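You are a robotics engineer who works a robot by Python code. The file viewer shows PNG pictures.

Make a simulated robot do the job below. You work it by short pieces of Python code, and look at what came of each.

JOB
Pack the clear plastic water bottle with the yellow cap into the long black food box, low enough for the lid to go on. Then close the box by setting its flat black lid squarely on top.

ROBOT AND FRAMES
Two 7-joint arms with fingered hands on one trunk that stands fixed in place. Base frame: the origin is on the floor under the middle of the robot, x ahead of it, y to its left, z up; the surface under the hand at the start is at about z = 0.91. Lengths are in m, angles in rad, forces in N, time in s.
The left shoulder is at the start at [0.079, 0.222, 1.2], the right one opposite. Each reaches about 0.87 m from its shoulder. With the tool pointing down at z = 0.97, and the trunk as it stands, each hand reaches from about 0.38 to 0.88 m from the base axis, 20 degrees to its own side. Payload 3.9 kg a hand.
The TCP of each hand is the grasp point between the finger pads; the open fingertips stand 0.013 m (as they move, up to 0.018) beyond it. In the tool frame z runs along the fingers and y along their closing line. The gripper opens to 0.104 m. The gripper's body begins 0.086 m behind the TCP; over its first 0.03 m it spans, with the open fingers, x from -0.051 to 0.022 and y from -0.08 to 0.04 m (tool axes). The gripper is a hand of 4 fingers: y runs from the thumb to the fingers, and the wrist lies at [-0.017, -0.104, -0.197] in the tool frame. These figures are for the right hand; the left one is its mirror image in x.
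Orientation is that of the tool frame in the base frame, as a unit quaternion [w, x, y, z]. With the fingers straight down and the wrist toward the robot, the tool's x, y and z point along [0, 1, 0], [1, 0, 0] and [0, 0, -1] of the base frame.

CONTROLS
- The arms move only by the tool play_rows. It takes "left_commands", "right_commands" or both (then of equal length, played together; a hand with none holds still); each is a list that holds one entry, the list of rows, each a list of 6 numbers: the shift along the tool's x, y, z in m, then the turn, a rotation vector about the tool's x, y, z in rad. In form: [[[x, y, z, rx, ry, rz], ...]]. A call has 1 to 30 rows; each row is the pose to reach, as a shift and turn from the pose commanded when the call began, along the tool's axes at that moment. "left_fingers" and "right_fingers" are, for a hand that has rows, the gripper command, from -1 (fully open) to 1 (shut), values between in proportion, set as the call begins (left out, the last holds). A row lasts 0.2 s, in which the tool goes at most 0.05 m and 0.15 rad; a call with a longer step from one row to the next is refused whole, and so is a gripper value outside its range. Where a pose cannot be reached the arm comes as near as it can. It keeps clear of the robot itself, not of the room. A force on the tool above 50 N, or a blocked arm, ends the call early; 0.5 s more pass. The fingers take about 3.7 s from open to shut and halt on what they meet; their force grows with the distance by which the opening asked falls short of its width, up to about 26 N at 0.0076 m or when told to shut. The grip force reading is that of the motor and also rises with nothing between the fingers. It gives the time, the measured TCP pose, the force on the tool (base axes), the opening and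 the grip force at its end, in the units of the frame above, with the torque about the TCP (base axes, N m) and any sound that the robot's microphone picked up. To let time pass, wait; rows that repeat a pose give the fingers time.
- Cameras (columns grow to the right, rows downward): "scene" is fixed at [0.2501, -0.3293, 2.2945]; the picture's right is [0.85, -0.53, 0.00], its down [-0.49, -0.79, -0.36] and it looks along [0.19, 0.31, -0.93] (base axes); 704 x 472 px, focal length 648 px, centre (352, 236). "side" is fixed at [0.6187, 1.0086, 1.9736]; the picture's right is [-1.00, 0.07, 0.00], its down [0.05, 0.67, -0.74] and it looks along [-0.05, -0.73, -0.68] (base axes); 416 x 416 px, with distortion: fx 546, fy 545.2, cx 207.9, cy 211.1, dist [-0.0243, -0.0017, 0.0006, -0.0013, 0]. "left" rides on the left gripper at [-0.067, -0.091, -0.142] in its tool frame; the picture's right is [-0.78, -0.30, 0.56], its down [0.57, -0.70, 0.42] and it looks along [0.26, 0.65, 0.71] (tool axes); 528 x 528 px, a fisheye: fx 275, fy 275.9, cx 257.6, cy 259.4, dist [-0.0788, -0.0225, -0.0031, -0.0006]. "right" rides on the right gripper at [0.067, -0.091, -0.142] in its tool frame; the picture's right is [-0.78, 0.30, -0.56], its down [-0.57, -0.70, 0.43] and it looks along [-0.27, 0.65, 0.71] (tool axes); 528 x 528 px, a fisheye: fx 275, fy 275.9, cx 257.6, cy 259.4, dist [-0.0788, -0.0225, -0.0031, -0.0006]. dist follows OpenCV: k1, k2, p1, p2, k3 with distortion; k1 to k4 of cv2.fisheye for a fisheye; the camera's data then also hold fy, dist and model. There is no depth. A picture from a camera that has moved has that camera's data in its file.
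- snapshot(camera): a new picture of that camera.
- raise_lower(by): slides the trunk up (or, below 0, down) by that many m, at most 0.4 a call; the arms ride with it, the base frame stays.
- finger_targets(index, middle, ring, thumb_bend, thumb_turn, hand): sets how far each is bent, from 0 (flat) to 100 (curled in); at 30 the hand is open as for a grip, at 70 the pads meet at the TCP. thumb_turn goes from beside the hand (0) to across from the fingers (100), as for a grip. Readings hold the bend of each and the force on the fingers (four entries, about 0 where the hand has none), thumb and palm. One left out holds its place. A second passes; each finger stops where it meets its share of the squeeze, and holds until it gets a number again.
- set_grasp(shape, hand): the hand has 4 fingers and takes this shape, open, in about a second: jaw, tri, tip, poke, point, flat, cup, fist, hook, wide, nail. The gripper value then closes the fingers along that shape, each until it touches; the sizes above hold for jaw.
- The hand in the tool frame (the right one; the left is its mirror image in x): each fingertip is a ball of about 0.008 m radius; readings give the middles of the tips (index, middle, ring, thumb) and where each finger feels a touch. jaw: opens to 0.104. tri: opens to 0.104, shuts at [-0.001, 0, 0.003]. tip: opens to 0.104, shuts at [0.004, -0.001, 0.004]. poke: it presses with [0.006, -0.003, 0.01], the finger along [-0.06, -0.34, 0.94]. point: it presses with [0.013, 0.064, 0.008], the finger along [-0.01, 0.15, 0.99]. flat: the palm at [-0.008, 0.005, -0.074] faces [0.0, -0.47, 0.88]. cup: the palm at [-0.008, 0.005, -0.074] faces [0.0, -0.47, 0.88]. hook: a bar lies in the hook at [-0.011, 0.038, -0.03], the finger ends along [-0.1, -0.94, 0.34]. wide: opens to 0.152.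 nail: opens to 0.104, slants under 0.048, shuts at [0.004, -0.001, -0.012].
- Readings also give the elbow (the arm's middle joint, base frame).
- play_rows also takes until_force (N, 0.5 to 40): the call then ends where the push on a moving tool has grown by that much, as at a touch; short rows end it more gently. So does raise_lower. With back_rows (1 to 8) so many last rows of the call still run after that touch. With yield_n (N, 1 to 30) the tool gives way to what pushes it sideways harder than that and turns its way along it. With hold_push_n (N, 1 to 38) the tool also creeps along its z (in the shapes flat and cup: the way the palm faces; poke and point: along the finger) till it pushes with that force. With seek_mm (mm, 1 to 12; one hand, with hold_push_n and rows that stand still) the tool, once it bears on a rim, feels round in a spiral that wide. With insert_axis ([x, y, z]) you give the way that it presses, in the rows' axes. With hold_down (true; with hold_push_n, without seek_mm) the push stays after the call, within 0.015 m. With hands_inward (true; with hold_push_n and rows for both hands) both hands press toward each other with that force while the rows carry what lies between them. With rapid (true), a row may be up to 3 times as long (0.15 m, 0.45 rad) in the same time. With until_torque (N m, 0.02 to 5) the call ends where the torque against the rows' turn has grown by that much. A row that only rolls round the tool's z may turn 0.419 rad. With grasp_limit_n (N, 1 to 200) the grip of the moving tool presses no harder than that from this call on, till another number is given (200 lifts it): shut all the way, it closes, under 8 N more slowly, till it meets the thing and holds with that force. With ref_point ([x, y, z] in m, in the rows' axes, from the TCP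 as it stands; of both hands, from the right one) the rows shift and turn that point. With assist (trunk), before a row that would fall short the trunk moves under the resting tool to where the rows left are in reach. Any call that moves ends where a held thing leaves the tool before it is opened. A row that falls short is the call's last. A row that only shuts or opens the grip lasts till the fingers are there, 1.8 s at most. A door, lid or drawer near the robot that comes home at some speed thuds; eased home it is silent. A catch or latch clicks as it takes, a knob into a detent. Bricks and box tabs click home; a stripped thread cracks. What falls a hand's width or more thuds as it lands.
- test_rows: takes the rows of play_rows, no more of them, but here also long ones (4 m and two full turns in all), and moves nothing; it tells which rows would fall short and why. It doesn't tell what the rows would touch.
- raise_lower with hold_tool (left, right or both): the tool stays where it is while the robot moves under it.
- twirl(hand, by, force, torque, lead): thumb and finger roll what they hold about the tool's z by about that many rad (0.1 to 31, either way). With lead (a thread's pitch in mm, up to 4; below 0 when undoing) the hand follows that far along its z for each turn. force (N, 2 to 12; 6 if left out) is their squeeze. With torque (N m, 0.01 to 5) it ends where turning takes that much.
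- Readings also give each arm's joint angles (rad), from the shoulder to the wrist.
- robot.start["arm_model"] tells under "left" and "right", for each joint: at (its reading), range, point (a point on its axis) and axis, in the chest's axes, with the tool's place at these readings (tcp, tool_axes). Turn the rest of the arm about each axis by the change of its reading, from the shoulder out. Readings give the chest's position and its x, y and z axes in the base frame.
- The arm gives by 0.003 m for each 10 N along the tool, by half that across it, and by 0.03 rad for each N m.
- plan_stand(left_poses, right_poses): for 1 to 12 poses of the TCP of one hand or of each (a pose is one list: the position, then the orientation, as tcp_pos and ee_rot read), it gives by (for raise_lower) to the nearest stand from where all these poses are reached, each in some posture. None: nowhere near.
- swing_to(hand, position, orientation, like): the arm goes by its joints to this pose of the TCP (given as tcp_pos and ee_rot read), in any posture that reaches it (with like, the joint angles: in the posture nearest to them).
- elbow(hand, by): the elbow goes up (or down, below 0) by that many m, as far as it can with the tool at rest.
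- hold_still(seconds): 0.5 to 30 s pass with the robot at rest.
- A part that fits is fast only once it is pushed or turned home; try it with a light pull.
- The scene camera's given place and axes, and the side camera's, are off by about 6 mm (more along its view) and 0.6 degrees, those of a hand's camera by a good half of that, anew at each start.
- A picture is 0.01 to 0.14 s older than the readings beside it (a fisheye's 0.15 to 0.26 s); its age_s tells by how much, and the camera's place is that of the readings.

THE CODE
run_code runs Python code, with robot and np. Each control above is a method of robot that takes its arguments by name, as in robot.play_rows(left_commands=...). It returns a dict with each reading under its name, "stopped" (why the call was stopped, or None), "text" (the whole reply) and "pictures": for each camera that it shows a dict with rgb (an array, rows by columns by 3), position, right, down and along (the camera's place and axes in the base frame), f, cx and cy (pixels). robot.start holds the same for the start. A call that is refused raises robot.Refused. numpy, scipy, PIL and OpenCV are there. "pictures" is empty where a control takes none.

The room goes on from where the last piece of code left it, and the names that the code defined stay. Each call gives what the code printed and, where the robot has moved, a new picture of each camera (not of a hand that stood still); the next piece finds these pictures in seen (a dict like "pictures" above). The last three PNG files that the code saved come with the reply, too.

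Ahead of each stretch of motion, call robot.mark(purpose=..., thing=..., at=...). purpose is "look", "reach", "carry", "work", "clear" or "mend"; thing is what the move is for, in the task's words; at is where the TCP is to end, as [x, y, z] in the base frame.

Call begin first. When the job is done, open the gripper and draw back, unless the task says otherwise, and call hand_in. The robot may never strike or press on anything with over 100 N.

Request:
begin()

```text
The code runs in /workdir/runs/start0.
time_s: 0.0
left_tcp_pos: [0.4676, 0.3858, 1.2528]
left_ee_rot: [0.0, 0.707, 0.707, 0.0]
left_ft_force: [0.1, -0.1, -0.5]
left_ft_torque: [0.03, 0.02, -0.01]
left_width: 0.1035
left_grip_force: 0.1
left_shape: jaw
left_bend: [30.0, 30.0, 30.0, 30.0, 98.0]
left_finger forces: [0.0, 0.1, 0.1, 0.1, 0.0, 0.0]
left_fingertips: [[-0.012, 0.0597, 0.0036], [0.0109, 0.0598, 0.004], [0.0346, 0.0594, -0.0001], [0.0007, -0.0601, 0.0009]]
left_joint angles: [0.44, 1.398, 0.412, 2.096, 1.464, -1.84, 0.567]
left_elbow: [0.1566, 0.5013, 1.1825]
right_tcp_pos: [0.5994, -0.0826, 1.3051]
right_ee_rot: [-0.002, 0.706, 0.708, 0.0]
right_ft_force: [-0.2, -0.6, -0.4]
right_ft_torque: [-0.03, -0.01, -0.01]
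right_width: 0.1039
right_grip_force: 0.0
right_shape: jaw
right_bend: [30.0, 30.0, 30.0, 30.0, 98.0]
right_finger forces: [0.0, 0.0, 0.1, 0.1, 0.0, 0.0]
right_fingertips: [[0.0121, 0.0591, 0.0028], [-0.0107, 0.0598, 0.0041], [-0.0347, 0.0594, -0.0004], [-0.0006, -0.0596, 0.0011]]
right_joint angles: [1.522, 0.738, -0.606, 1.662, 1.072, -1.948, 0.97]
right_elbow: [0.3595, -0.3169, 1.2586]
trunk travel left (down, up): [-0.651, 0.289]
chest position: [0.0005, 0.0004, 1.1979]
chest axes: [[1.0, 0.0004, -0.0002], [-0.0004, 1.0, -0.0001], [0.0002, 0.0001, 1.0]]
at 0 s; pictures: scene, right, left, side
```

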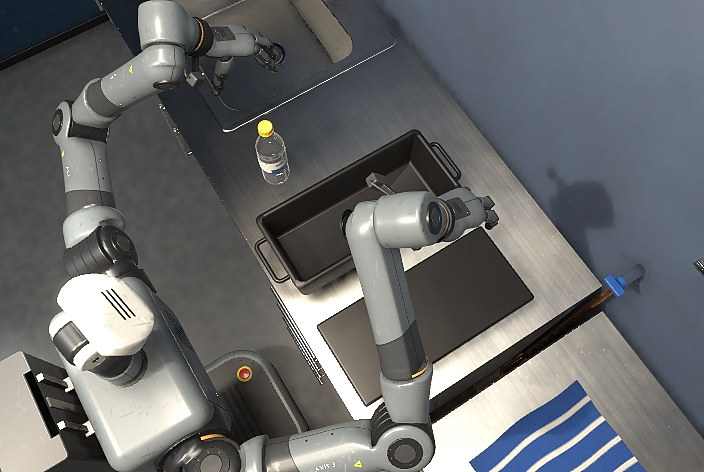

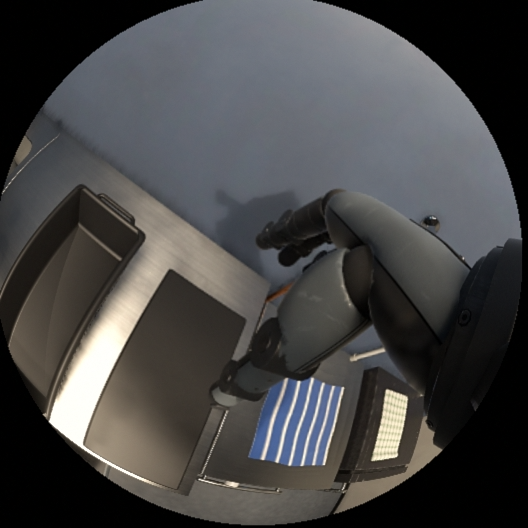

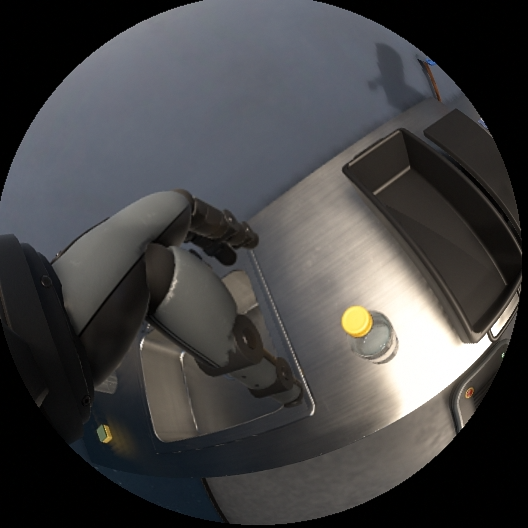

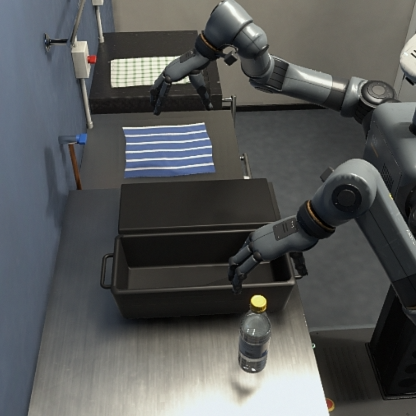

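```python
import cv2, pickle
from PIL import Image
print(robot.start.keys())
P=robot.start['pictures']
for k,v in P.items():
    print(k,{a:b for a,b in v.items() if a!='rgb'})
print(robot.start['arm_model'])
def crop(pic,box,s,name):
    x0,y0,x1,y1=box
    im=pic['rgb'][y0:y1,x0:x1]
    im=cv2.resize(im,None,fx=s,fy=s,interpolation=cv2.INTER_CUBIC)
    Image.fromarray(im).save(name)
crop(P['scene'],(230,100,560,420),4,'a.png')
crop(P['side'],(80,160,330,400),5,'b.png')
crop(P['right'],(0,160,300,510),4,'c.png')
```

```text
dict_keys(['stopped', 'text', 'time_s', 'left_tcp_pos', 'left_ee_rot', 'left_ft_force', 'left_ft_torque', 'left_width', 'left_grip_force', 'left_shape', 'left_bend', 'left_finger forces', 'left_fingertips', 'left_joint angles', 'left_elbow', 'right_tcp_pos', 'right_ee_rot', 'right_ft_force', 'right_ft_torque', 'right_width', 'right_grip_force', 'right_shape', 'right_bend', 'right_finger forces', 'right_fingertips', 'right_joint angles', 'right_elbow', 'trunk travel left (down, up)', 'chest position', 'chest axes', 'pictures', 'arm_model'])
scene {'position': array([ 0.2501, -0.3293,  2.2945]), 'right': array([ 0.8489, -0.5285,  0.    ]), 'down': array([-0.4923, -0.7907, -0.364 ]), 'along': array([ 0.1924,  0.309 , -0.9314]), 'f': 648.4, 'cx': 352.0, 'cy': 236.0, 'age_s': 0.037}
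right {'position': array([ 0.5101, -0.0166,  1.4484]), 'right': array([ 0.2968, -0.7752,  0.5575]), 'down': array([-0.6999, -0.5738, -0.4252]), 'along': array([ 0.6496, -0.264 , -0.7129]), 'f': 275.0, 'cx': 257.6, 'cy': 259.4, 'fy': 275.9, 'dist': array([-0.0788, -0.0225, -0.0031, -0.0006]), 'model': 'fisheye', 'age_s': 0.215}
left {'position': array([0.3777, 0.3187, 1.3961]), 'right': array([-0.2972, -0.7761, -0.5562]), 'down': array([-0.7015,  0.5726, -0.4243]), 'along': array([ 0.6478,  0.264 , -0.7146]), 'f': 275.0, 'cx': 257.6, 'cy': 259.4, 'fy': 275.9, 'dist': array([-0.0788, -0.0225, -0.0031, -0.0006]), 'model': 'fisheye', 'age_s': 0.194}
side {'position': array([0.6187, 1.0086, 1.9736]), 'right': array([-0.9974,  0.0715,  0.    ]), 'down': array([ 0.0483,  0.6746, -0.7366]), 'along': array([-0.0527, -0.7348, -0.6763]), 'f': 546.0, 'cx': 207.9, 'cy': 211.1, 'fy': 545.2, 'dist': array([-0.0243, -0.0017,  0.0006, -0.0013,  0.    ]), 'model': 'radial', 'age_s': 0.026}
{'left': {'at': [0.44017, 1.39714, 0.41172, 2.09527, 1.46503, -1.84028, 0.56793], 'range': [[-1.15192, 2.96706], [-0.40143, 2.56563], [-2.56563, 2.56563], [0.03491, 2.51327], [-2.86234, 2.86234], [-2.00713, 2.00713], [-3.00197, 3.00197]], 'point': [[0.0698, 0.1534, 0.0001], [0.0785, 0.2223, 0.002], [0.0954, 0.3067, -0.0094], [0.1549, 0.5024, -0.014], [0.2233, 0.4704, 0.0701], [0.3631, 0.4021, 0.2526], [0.3962, 0.4021, 0.2087]], 'axis': [[0.0001, -0.9553, -0.2956], [0.9046, -0.126, 0.4072], [-0.1944, -0.9721, 0.131], [0.7097, -0.2316, -0.6654], [-0.4888, 0.5183, -0.7017], [-0.4296, -0.8431, -0.3234], [-0.6017, 0.0002, 0.7987]], 'slides': [False, False, False, False, False, False, False], 'tcp': [0.4675, 0.3853, 0.0561], 'tool_axes': [[0.0, 1.0, -0.0003], [1.0, 0.0, -0.0001], [-0.0001, -0.0003, -1.0]]}, 'right':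 {'at': [1.52263, 0.7388, -0.6058, 1.66243, 1.07216, -1.94866, 0.96988], 'range': [[-1.15192, 2.96706], [-0.40143, 2.56563], [-2.56563, 2.56563], [0.03491, 2.51327], [-2.86234, 2.86234], [-2.00713, 2.00713], [-3.00197, 3.00197]], 'point': [[0.0698, -0.1537, 0.0001], [0.0903, -0.2174, 0.0187], [0.1687, -0.2537, 0.026], [0.3601, -0.3167, 0.0615], [0.4092, -0.2435, 0.1323], [0.4955, -0.1005, 0.3044], [0.5286, -0.1005, 0.2605]], 'axis': [[-0.0001, -0.9554, 0.2954], [-0.048, -0.2951, -0.9543], [0.9042, -0.4187, 0.084], [-0.3215, -0.538, 0.7793], [0.1972, 0.7669, 0.6108], [0.6596, -0.5647, 0.496], [0.6014, 0.0007, -0.799]], 'slides': [False, False, False, False, False, False, False], 'tcp': [0.5999, -0.0836, 0.1078], 'tool_axes': [[-0.0011, 1.0, 0.0], [1.0, 0.0011, -0.0005], [-0.0005, 0.0, -1.0]]}}
at 0 s; pictures: a.png, b.png, c.png
```

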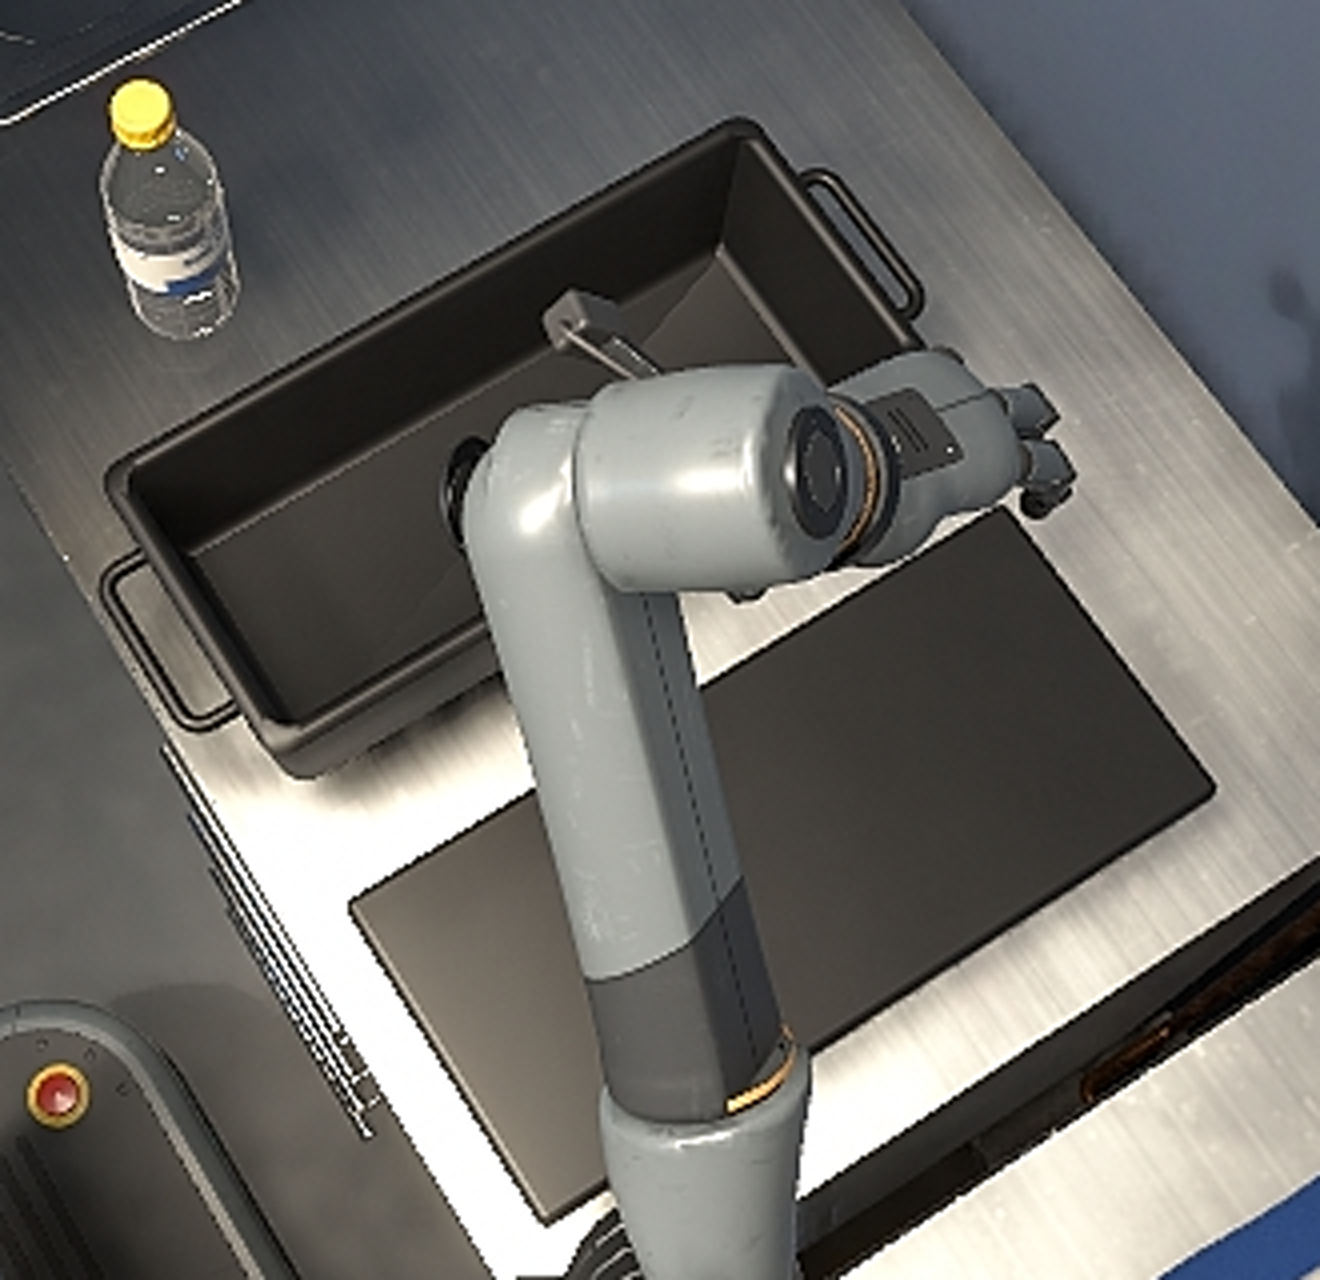

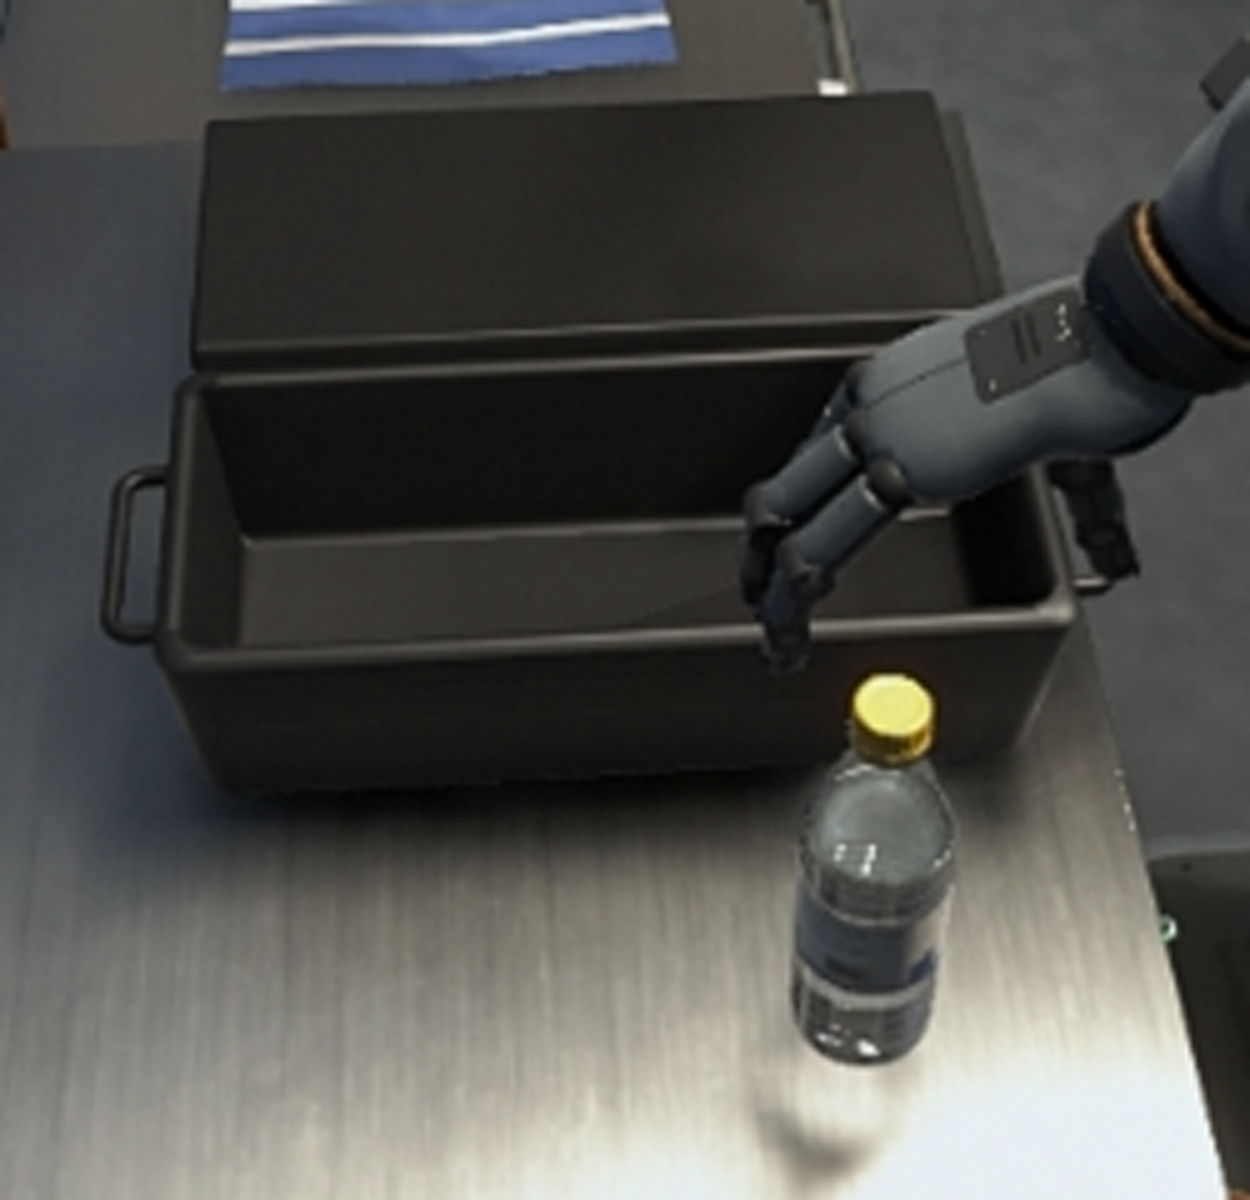

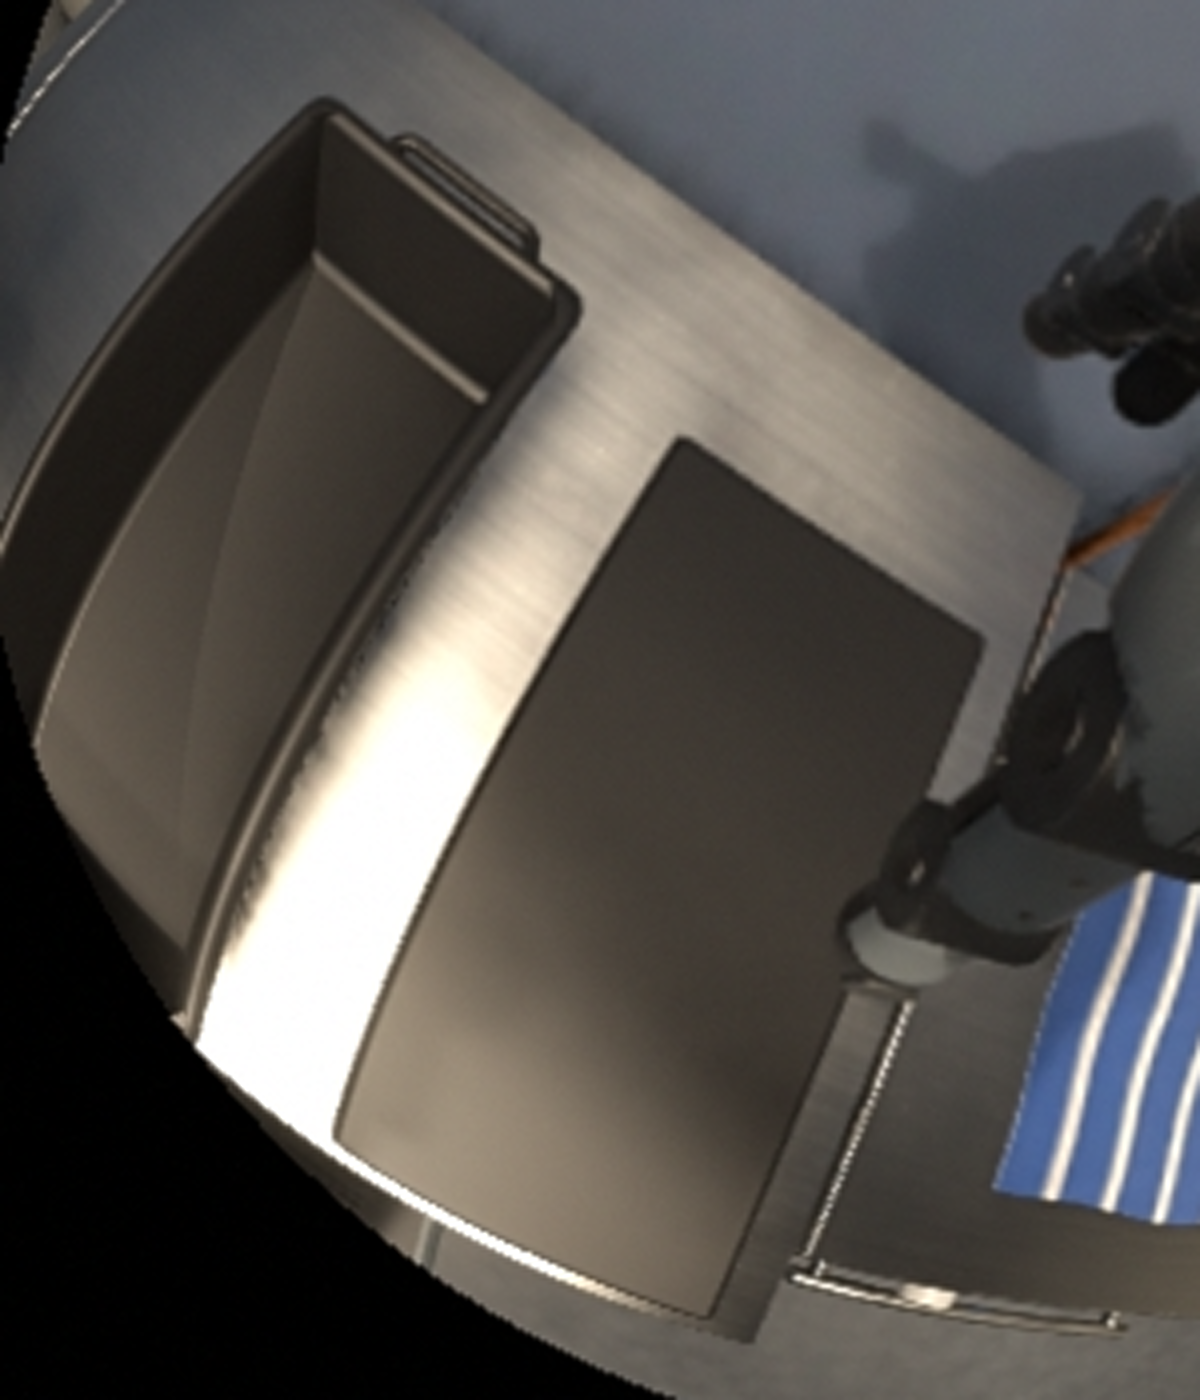

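```python
from scipy.spatial.transform import Rotation as Rot, Slerp
from scipy.optimize import least_squares
np.set_printoptions(precision=4,suppress=True,linewidth=160)
def Kof(p): return np.array([[p['f'],0,p['cx']],[0,p.get('fy',p['f']),p['cy']],[0,0,1.]])
def Rof(p): return np.stack([p['right'],p['down'],p['along']],1)
def ray(p,u,v):
    K=Kof(p); pt=np.array([[[u,v]]],float)
    m=p.get('model')
    if m=='fisheye': n=cv2.fisheye.undistortPoints(pt,K,np.array(p['dist'],float))[0,0]
    elif m: n=cv2.undistortPoints(pt,K,np.array(p['dist'],float))[0,0]
    else: n=np.array([(u-p['cx'])/p['f'],(v-p['cy'])/p['f']])
    d=Rof(p)@np.array([n[0],n[1],1.]); return np.array(p['position']),d/np.linalg.norm(d)
def proj(p,X):
    X=np.atleast_2d(np.array(X,float)); c=(X-p['position'])@Rof(p); K=Kof(p); m=p.get('model')
    if m=='fisheye':
        r=np.hypot(c[:,0],c[:,1]); th=np.arctan2(r,c[:,2]); k=p['dist']
        td=th*(1+k[0]*th**2+k[1]*th**4+k[2]*th**6+k[3]*th**8)
        return np.stack([K[0,0]*td*c[:,0]/r+K[0,2],K[1,1]*td*c[:,1]/r+K[1,2]],1)
    d=np.array(p['dist'],float) if m else np.zeros(5)
    return cv2.projectPoints(c,np.zeros(3),np.zeros(3),K,d)[0][:,0]
def onz(p,u,v,z):
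    o,d=ray(p,u,v); return o+d*(z-o[2])/d[2]
def tri(obs):
    A=np.zeros((3,3));b=np.zeros(3);rs=[]
    for p,u,v in obs:
        o,d=ray(p,u,v); M=np.eye(3)-np.outer(d,d); A+=M;b+=M@o; rs.append((o,M))
    X=np.linalg.solve(A,b); return X,[round(float(np.linalg.norm(M@(X-o))),4) for o,M in rs]
A=lambda x,y:(P['scene'],230+(x+.5)/4-.5,100+(y+.5)/4-.5)
B=lambda x,y:(P['side'],80+(x+.5)/5-.5,160+(y+.5)/5-.5)
C=lambda x,y:(P['right'],(x+.5)/4-.5,160+(y+.5)/4-.5)
print('cap',tri([A(141,105),B(893,706),(P['left'],355.5,319.5)]))
print('lid far left',tri([A(1005,506),B(194,348),C(682,435)]))
print('lid far right',tri([A(1218,790),B(207,122),C(987,637)]))
print('lid near right',tri([A(546,1226),B(932,90),C(712,1320)]))
print('lid near left',tri([A(348,905),C(333,1140)]))
print('box far left',tri([A(745,112),B(160,668),C(325,92)]))
print('box far right',tri([B(180,375),C(585,300)]))
print('box near left',tri([A(100,470),B(1075,615)]))
print('box inner bottom far left',tri([A(720,250),C(316,258)]))
print('box inner bottom far right',tri([B(243,542),(P['left'],410,168)]))
crop(P['left'],(320,90,528,400),4,'a.png')
def gam(pic,g=0.5):
    q=dict(pic); q['rgb']=(255*(pic['rgb']/255.)**g).astype(np.uint8); return q
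crop(gam(P['side']),(95,170,315,330),6,'b.png')
```

```text
cap (array([0.471 , 0.3523, 1.1306]), [0.0075, 0.0042, 0.0079])
lid far left (array([ 0.7786, -0.0251,  0.9761]), [0.0049, 0.002, 0.0061])
lid far right (array([ 0.7802, -0.2142,  0.9749]), [0.0051, 0.0036, 0.0072])
lid near right (array([ 0.36  , -0.2184,  0.9693]), [0.0069, 0.0023, 0.0078])
lid near left (array([ 0.3587, -0.0268,  0.9693]), [0.0065, 0.0065])
box far left (array([0.7758, 0.2316, 1.0268]), [0.0068, 0.0003, 0.007])
box far right (array([0.7789, 0.0449, 1.0249]), [0.0023, 0.0023])
box near left (array([0.3636, 0.2344, 1.0296]), [0.0049, 0.0049])
box inner bottom far left (array([0.7219, 0.1771, 0.9997]), [0.0056, 0.0056])
box inner bottom far right (array([0.7568, 0.0596, 0.9166]), [0.0016, 0.0016])
at 0 s; pictures: a.png, b.png
```

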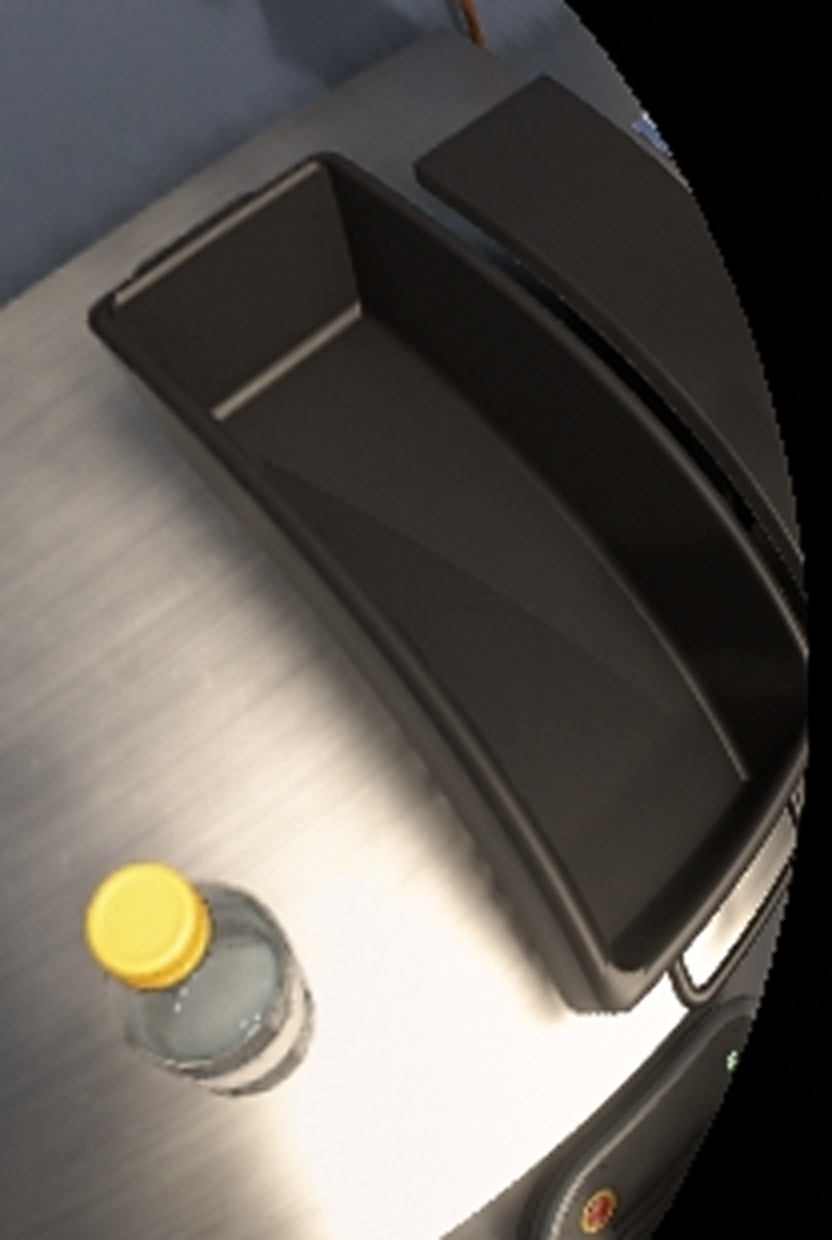

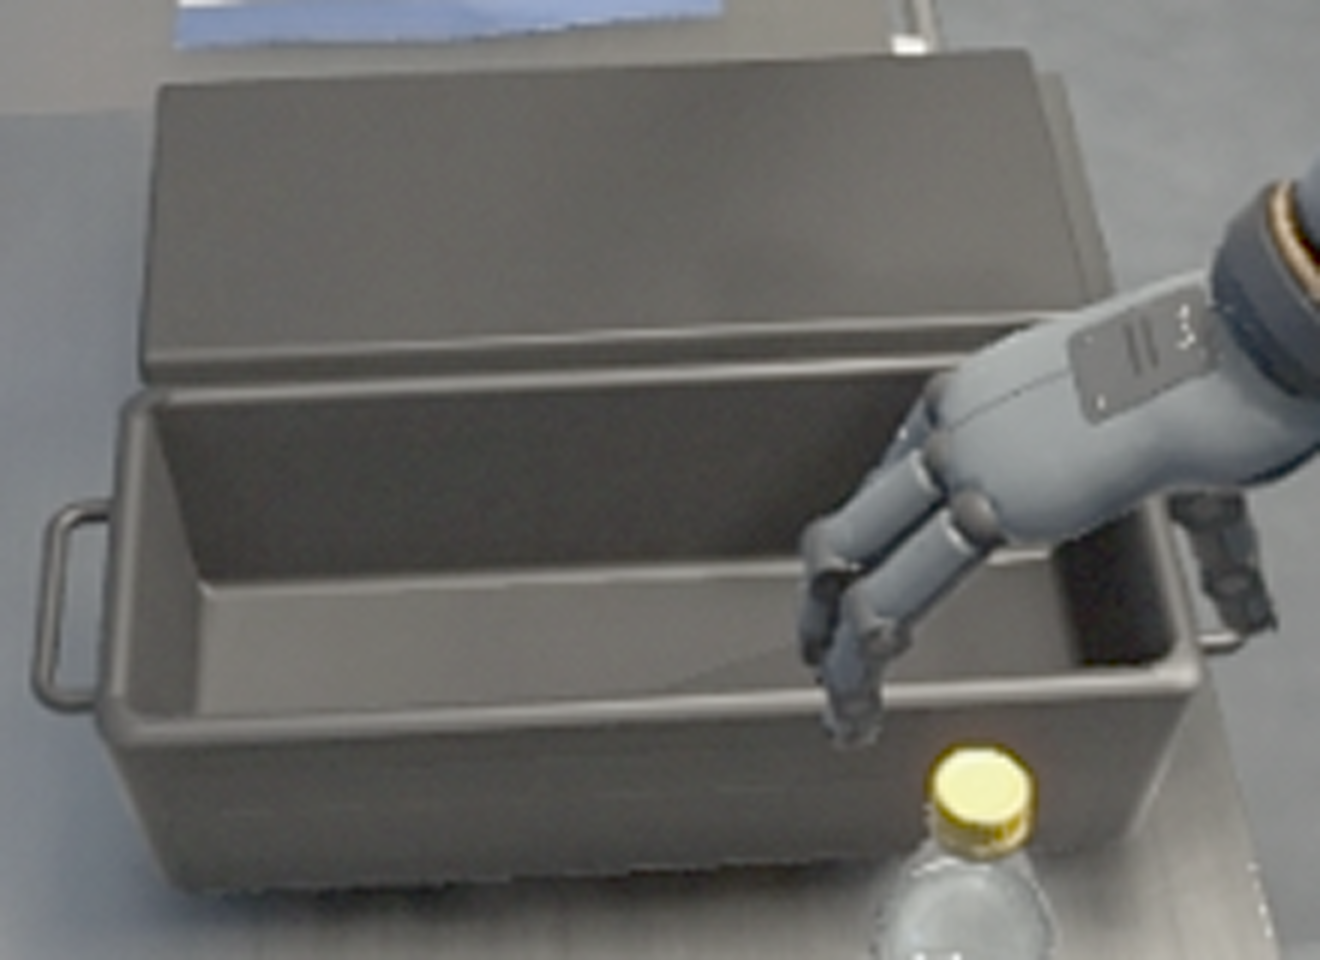

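```python
def snap(c):
    r=robot.snapshot(camera=c); return r['pictures'][c]
def avg(c,n=4):
    ps=[snap(c) for i in range(n)]
    q=dict(ps[0]); q['rgb']=np.mean([p['rgb'] for p in ps],0).round().astype(np.uint8)
    print(c,np.abs(ps[0]['rgb'].astype(int)-ps[1]['rgb']).mean())
    return q
Q={c:avg(c) for c in ['left','right','scene','side']}
crop(gam(Q['left'],0.45),(410,100,528,240),9,'a.png')
crop(gam(Q['side'],0.45),(110,205,300,255),7,'b.png')
crop(gam(Q['right'],0.6),(60,380,230,515),7,'c.png')
```

```text
left 8.533484705004591
right 2.2771177685950414
scene 0.8104084408705701
side 0.8006772374260355
at 0 s; pictures: a.png, b.png, c.png
```

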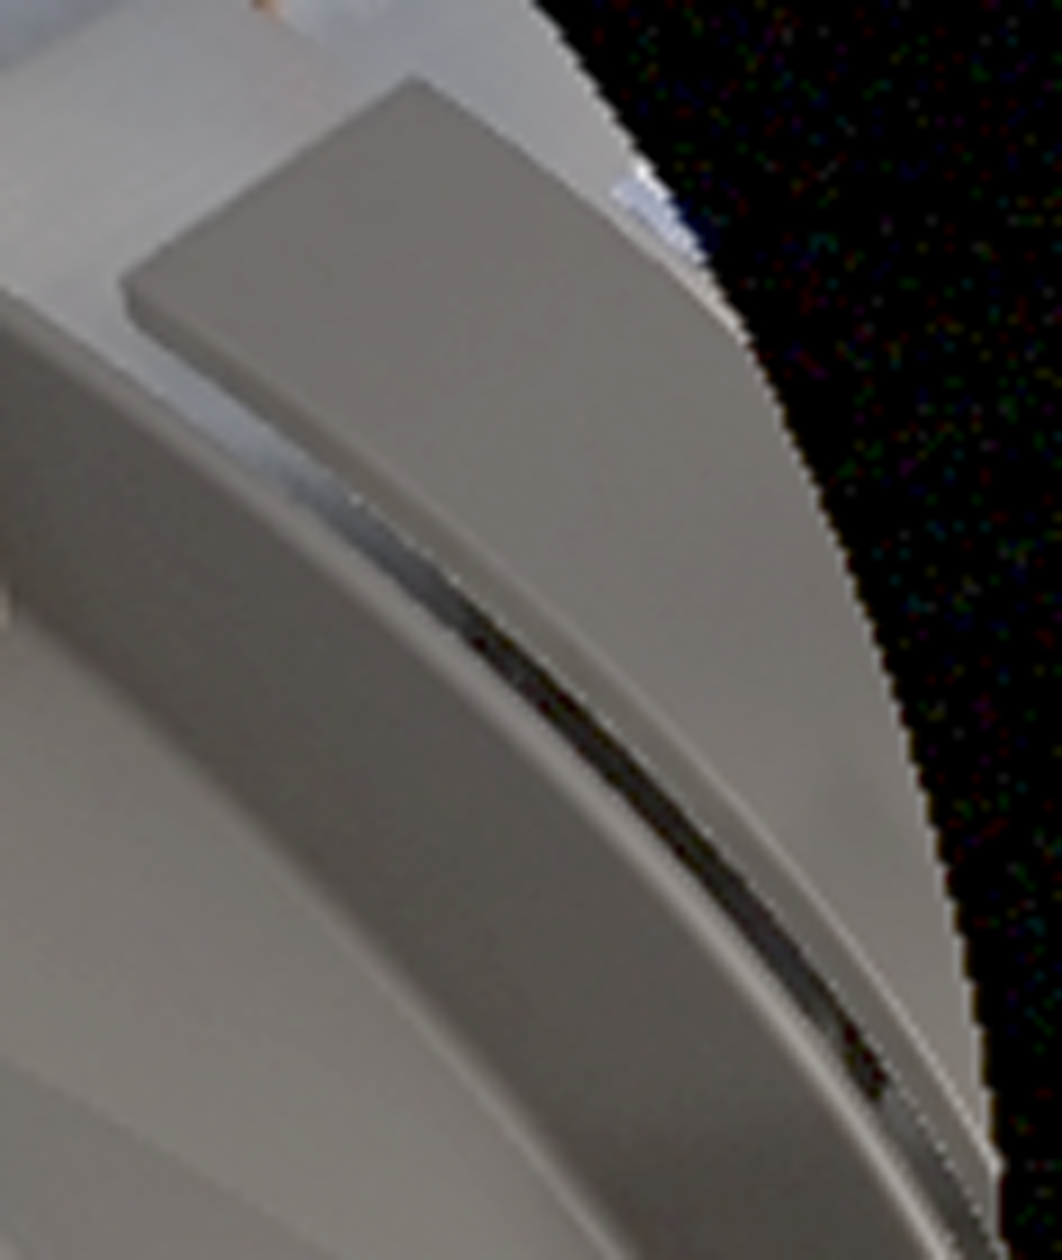

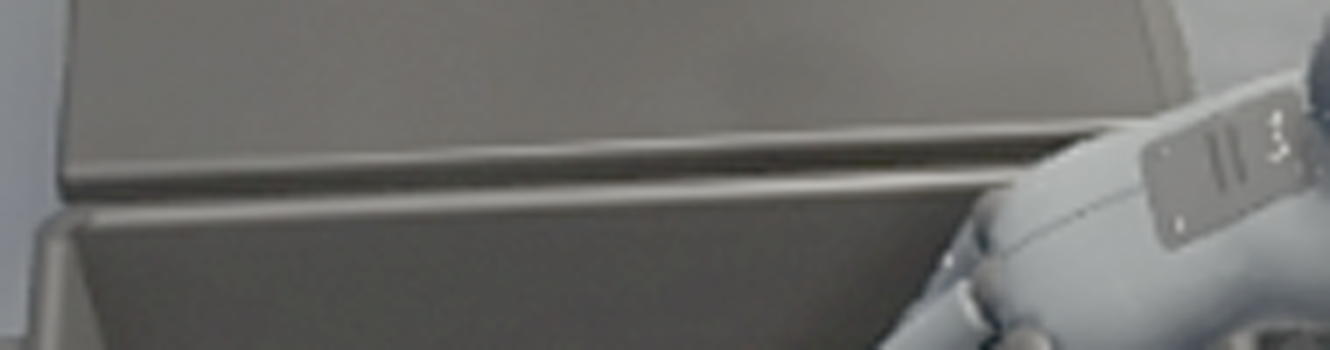

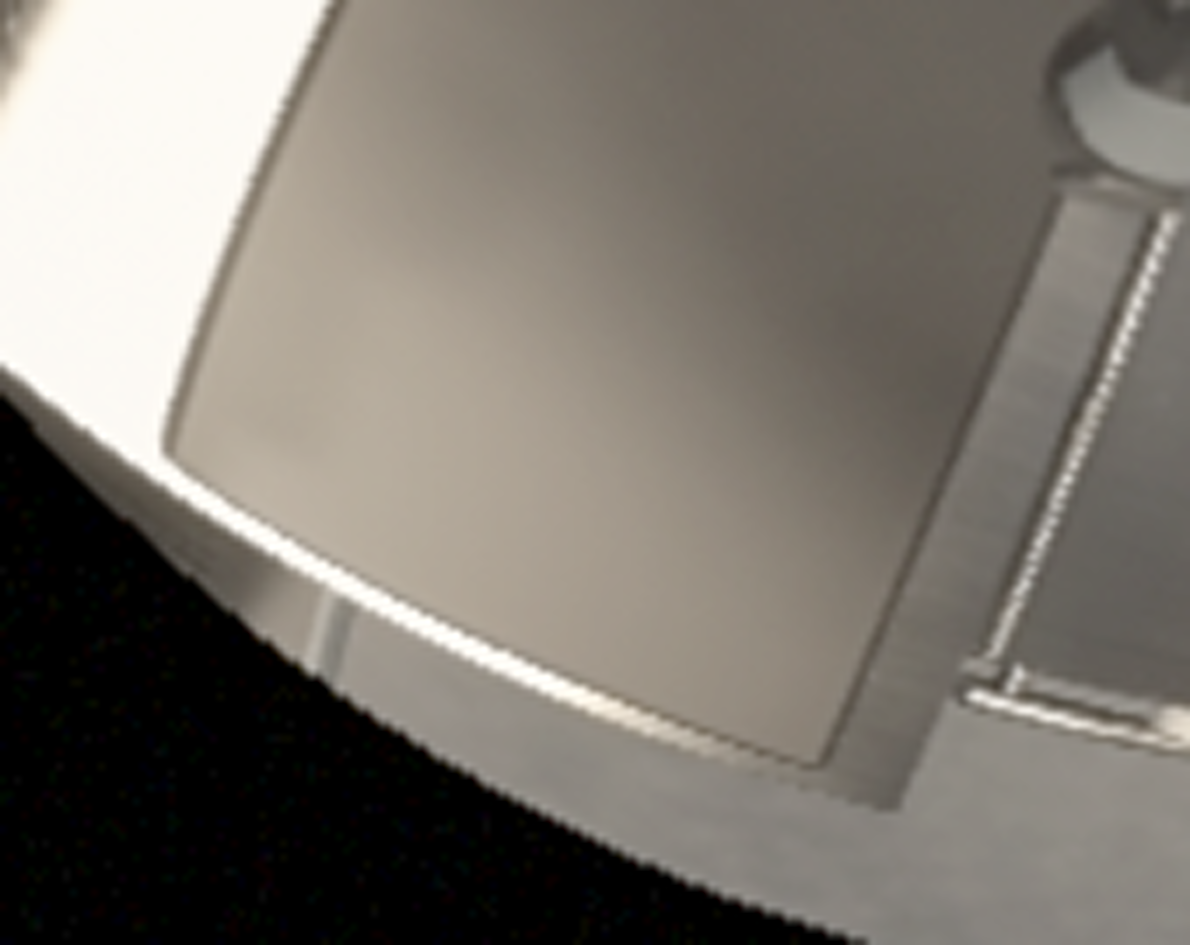

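```python
L=lambda x,y:(P['left'],320+(x+.5)/4-.5,90+(y+.5)/4-.5)
def tiles(items,name,h=14,s=12,g=0.6,cols=4):
    out=[]
    for lab,p,u,v in items:
        u0,v0=int(round(u))-h,int(round(v))-h
        im=cv2.copyMakeBorder(gam(p,g)['rgb'],60,60,60,60,cv2.BORDER_CONSTANT)[v0+60:v0+60+2*h,u0+60:u0+60+2*h]
        im=cv2.resize(im,None,fx=s,fy=s,interpolation=cv2.INTER_CUBIC).copy()
        c=(int((u-u0+.5)*s),int((v-v0+.5)*s))
        cv2.drawMarker(im,c,(255,0,0),cv2.MARKER_CROSS,14,1)
        cv2.putText(im,f'{lab} {u:.1f},{v:.1f}',(3,14),0,0.5,(0,255,0),1)
        out.append(im)
    while len(out)%cols: out.append(np.zeros_like(out[0]))
    Image.fromarray(np.vstack([np.hstack(out[i:i+cols]) for i in range(0,len(out),cols)])).save(name)
obs={
'cap':[A(141,105),B(893,706),L(143,918)],
'lFL':[A(1005,506),B(194,348),C(682,433),L(413,165)],
'lFR':[A(1218,790),B(207,122),C(987,637),L(545,73)],
'lNR':[A(546,1226),B(932,90),C(712,1320)],
'lNL':[A(348,905),C(333,1140)],
'ibFL':[A(720,250),C(316,258),L(213,417)],
'ibFR':[B(243,542),L(361,310)],
'itFL':[A(742,140),C(328,115),L(116,298),B(185,645)],
'itFR':[C(552,292),L(324,165),B(200,388)],
'itNL':[A(130,478),L(612,968),B(1052,600)],
'cNR':[B(958,110),C(752,1342)],
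'cFR':[C(1085,492),L(445,25),(P['side'],70,190)],
}
it=[(k,)+o for k,v in obs.items() for o in v]
tiles(it[:16],'a.png');tiles(it[16:],'b.png')
```

```text
at 0 s; pictures: a.png, b.png
```

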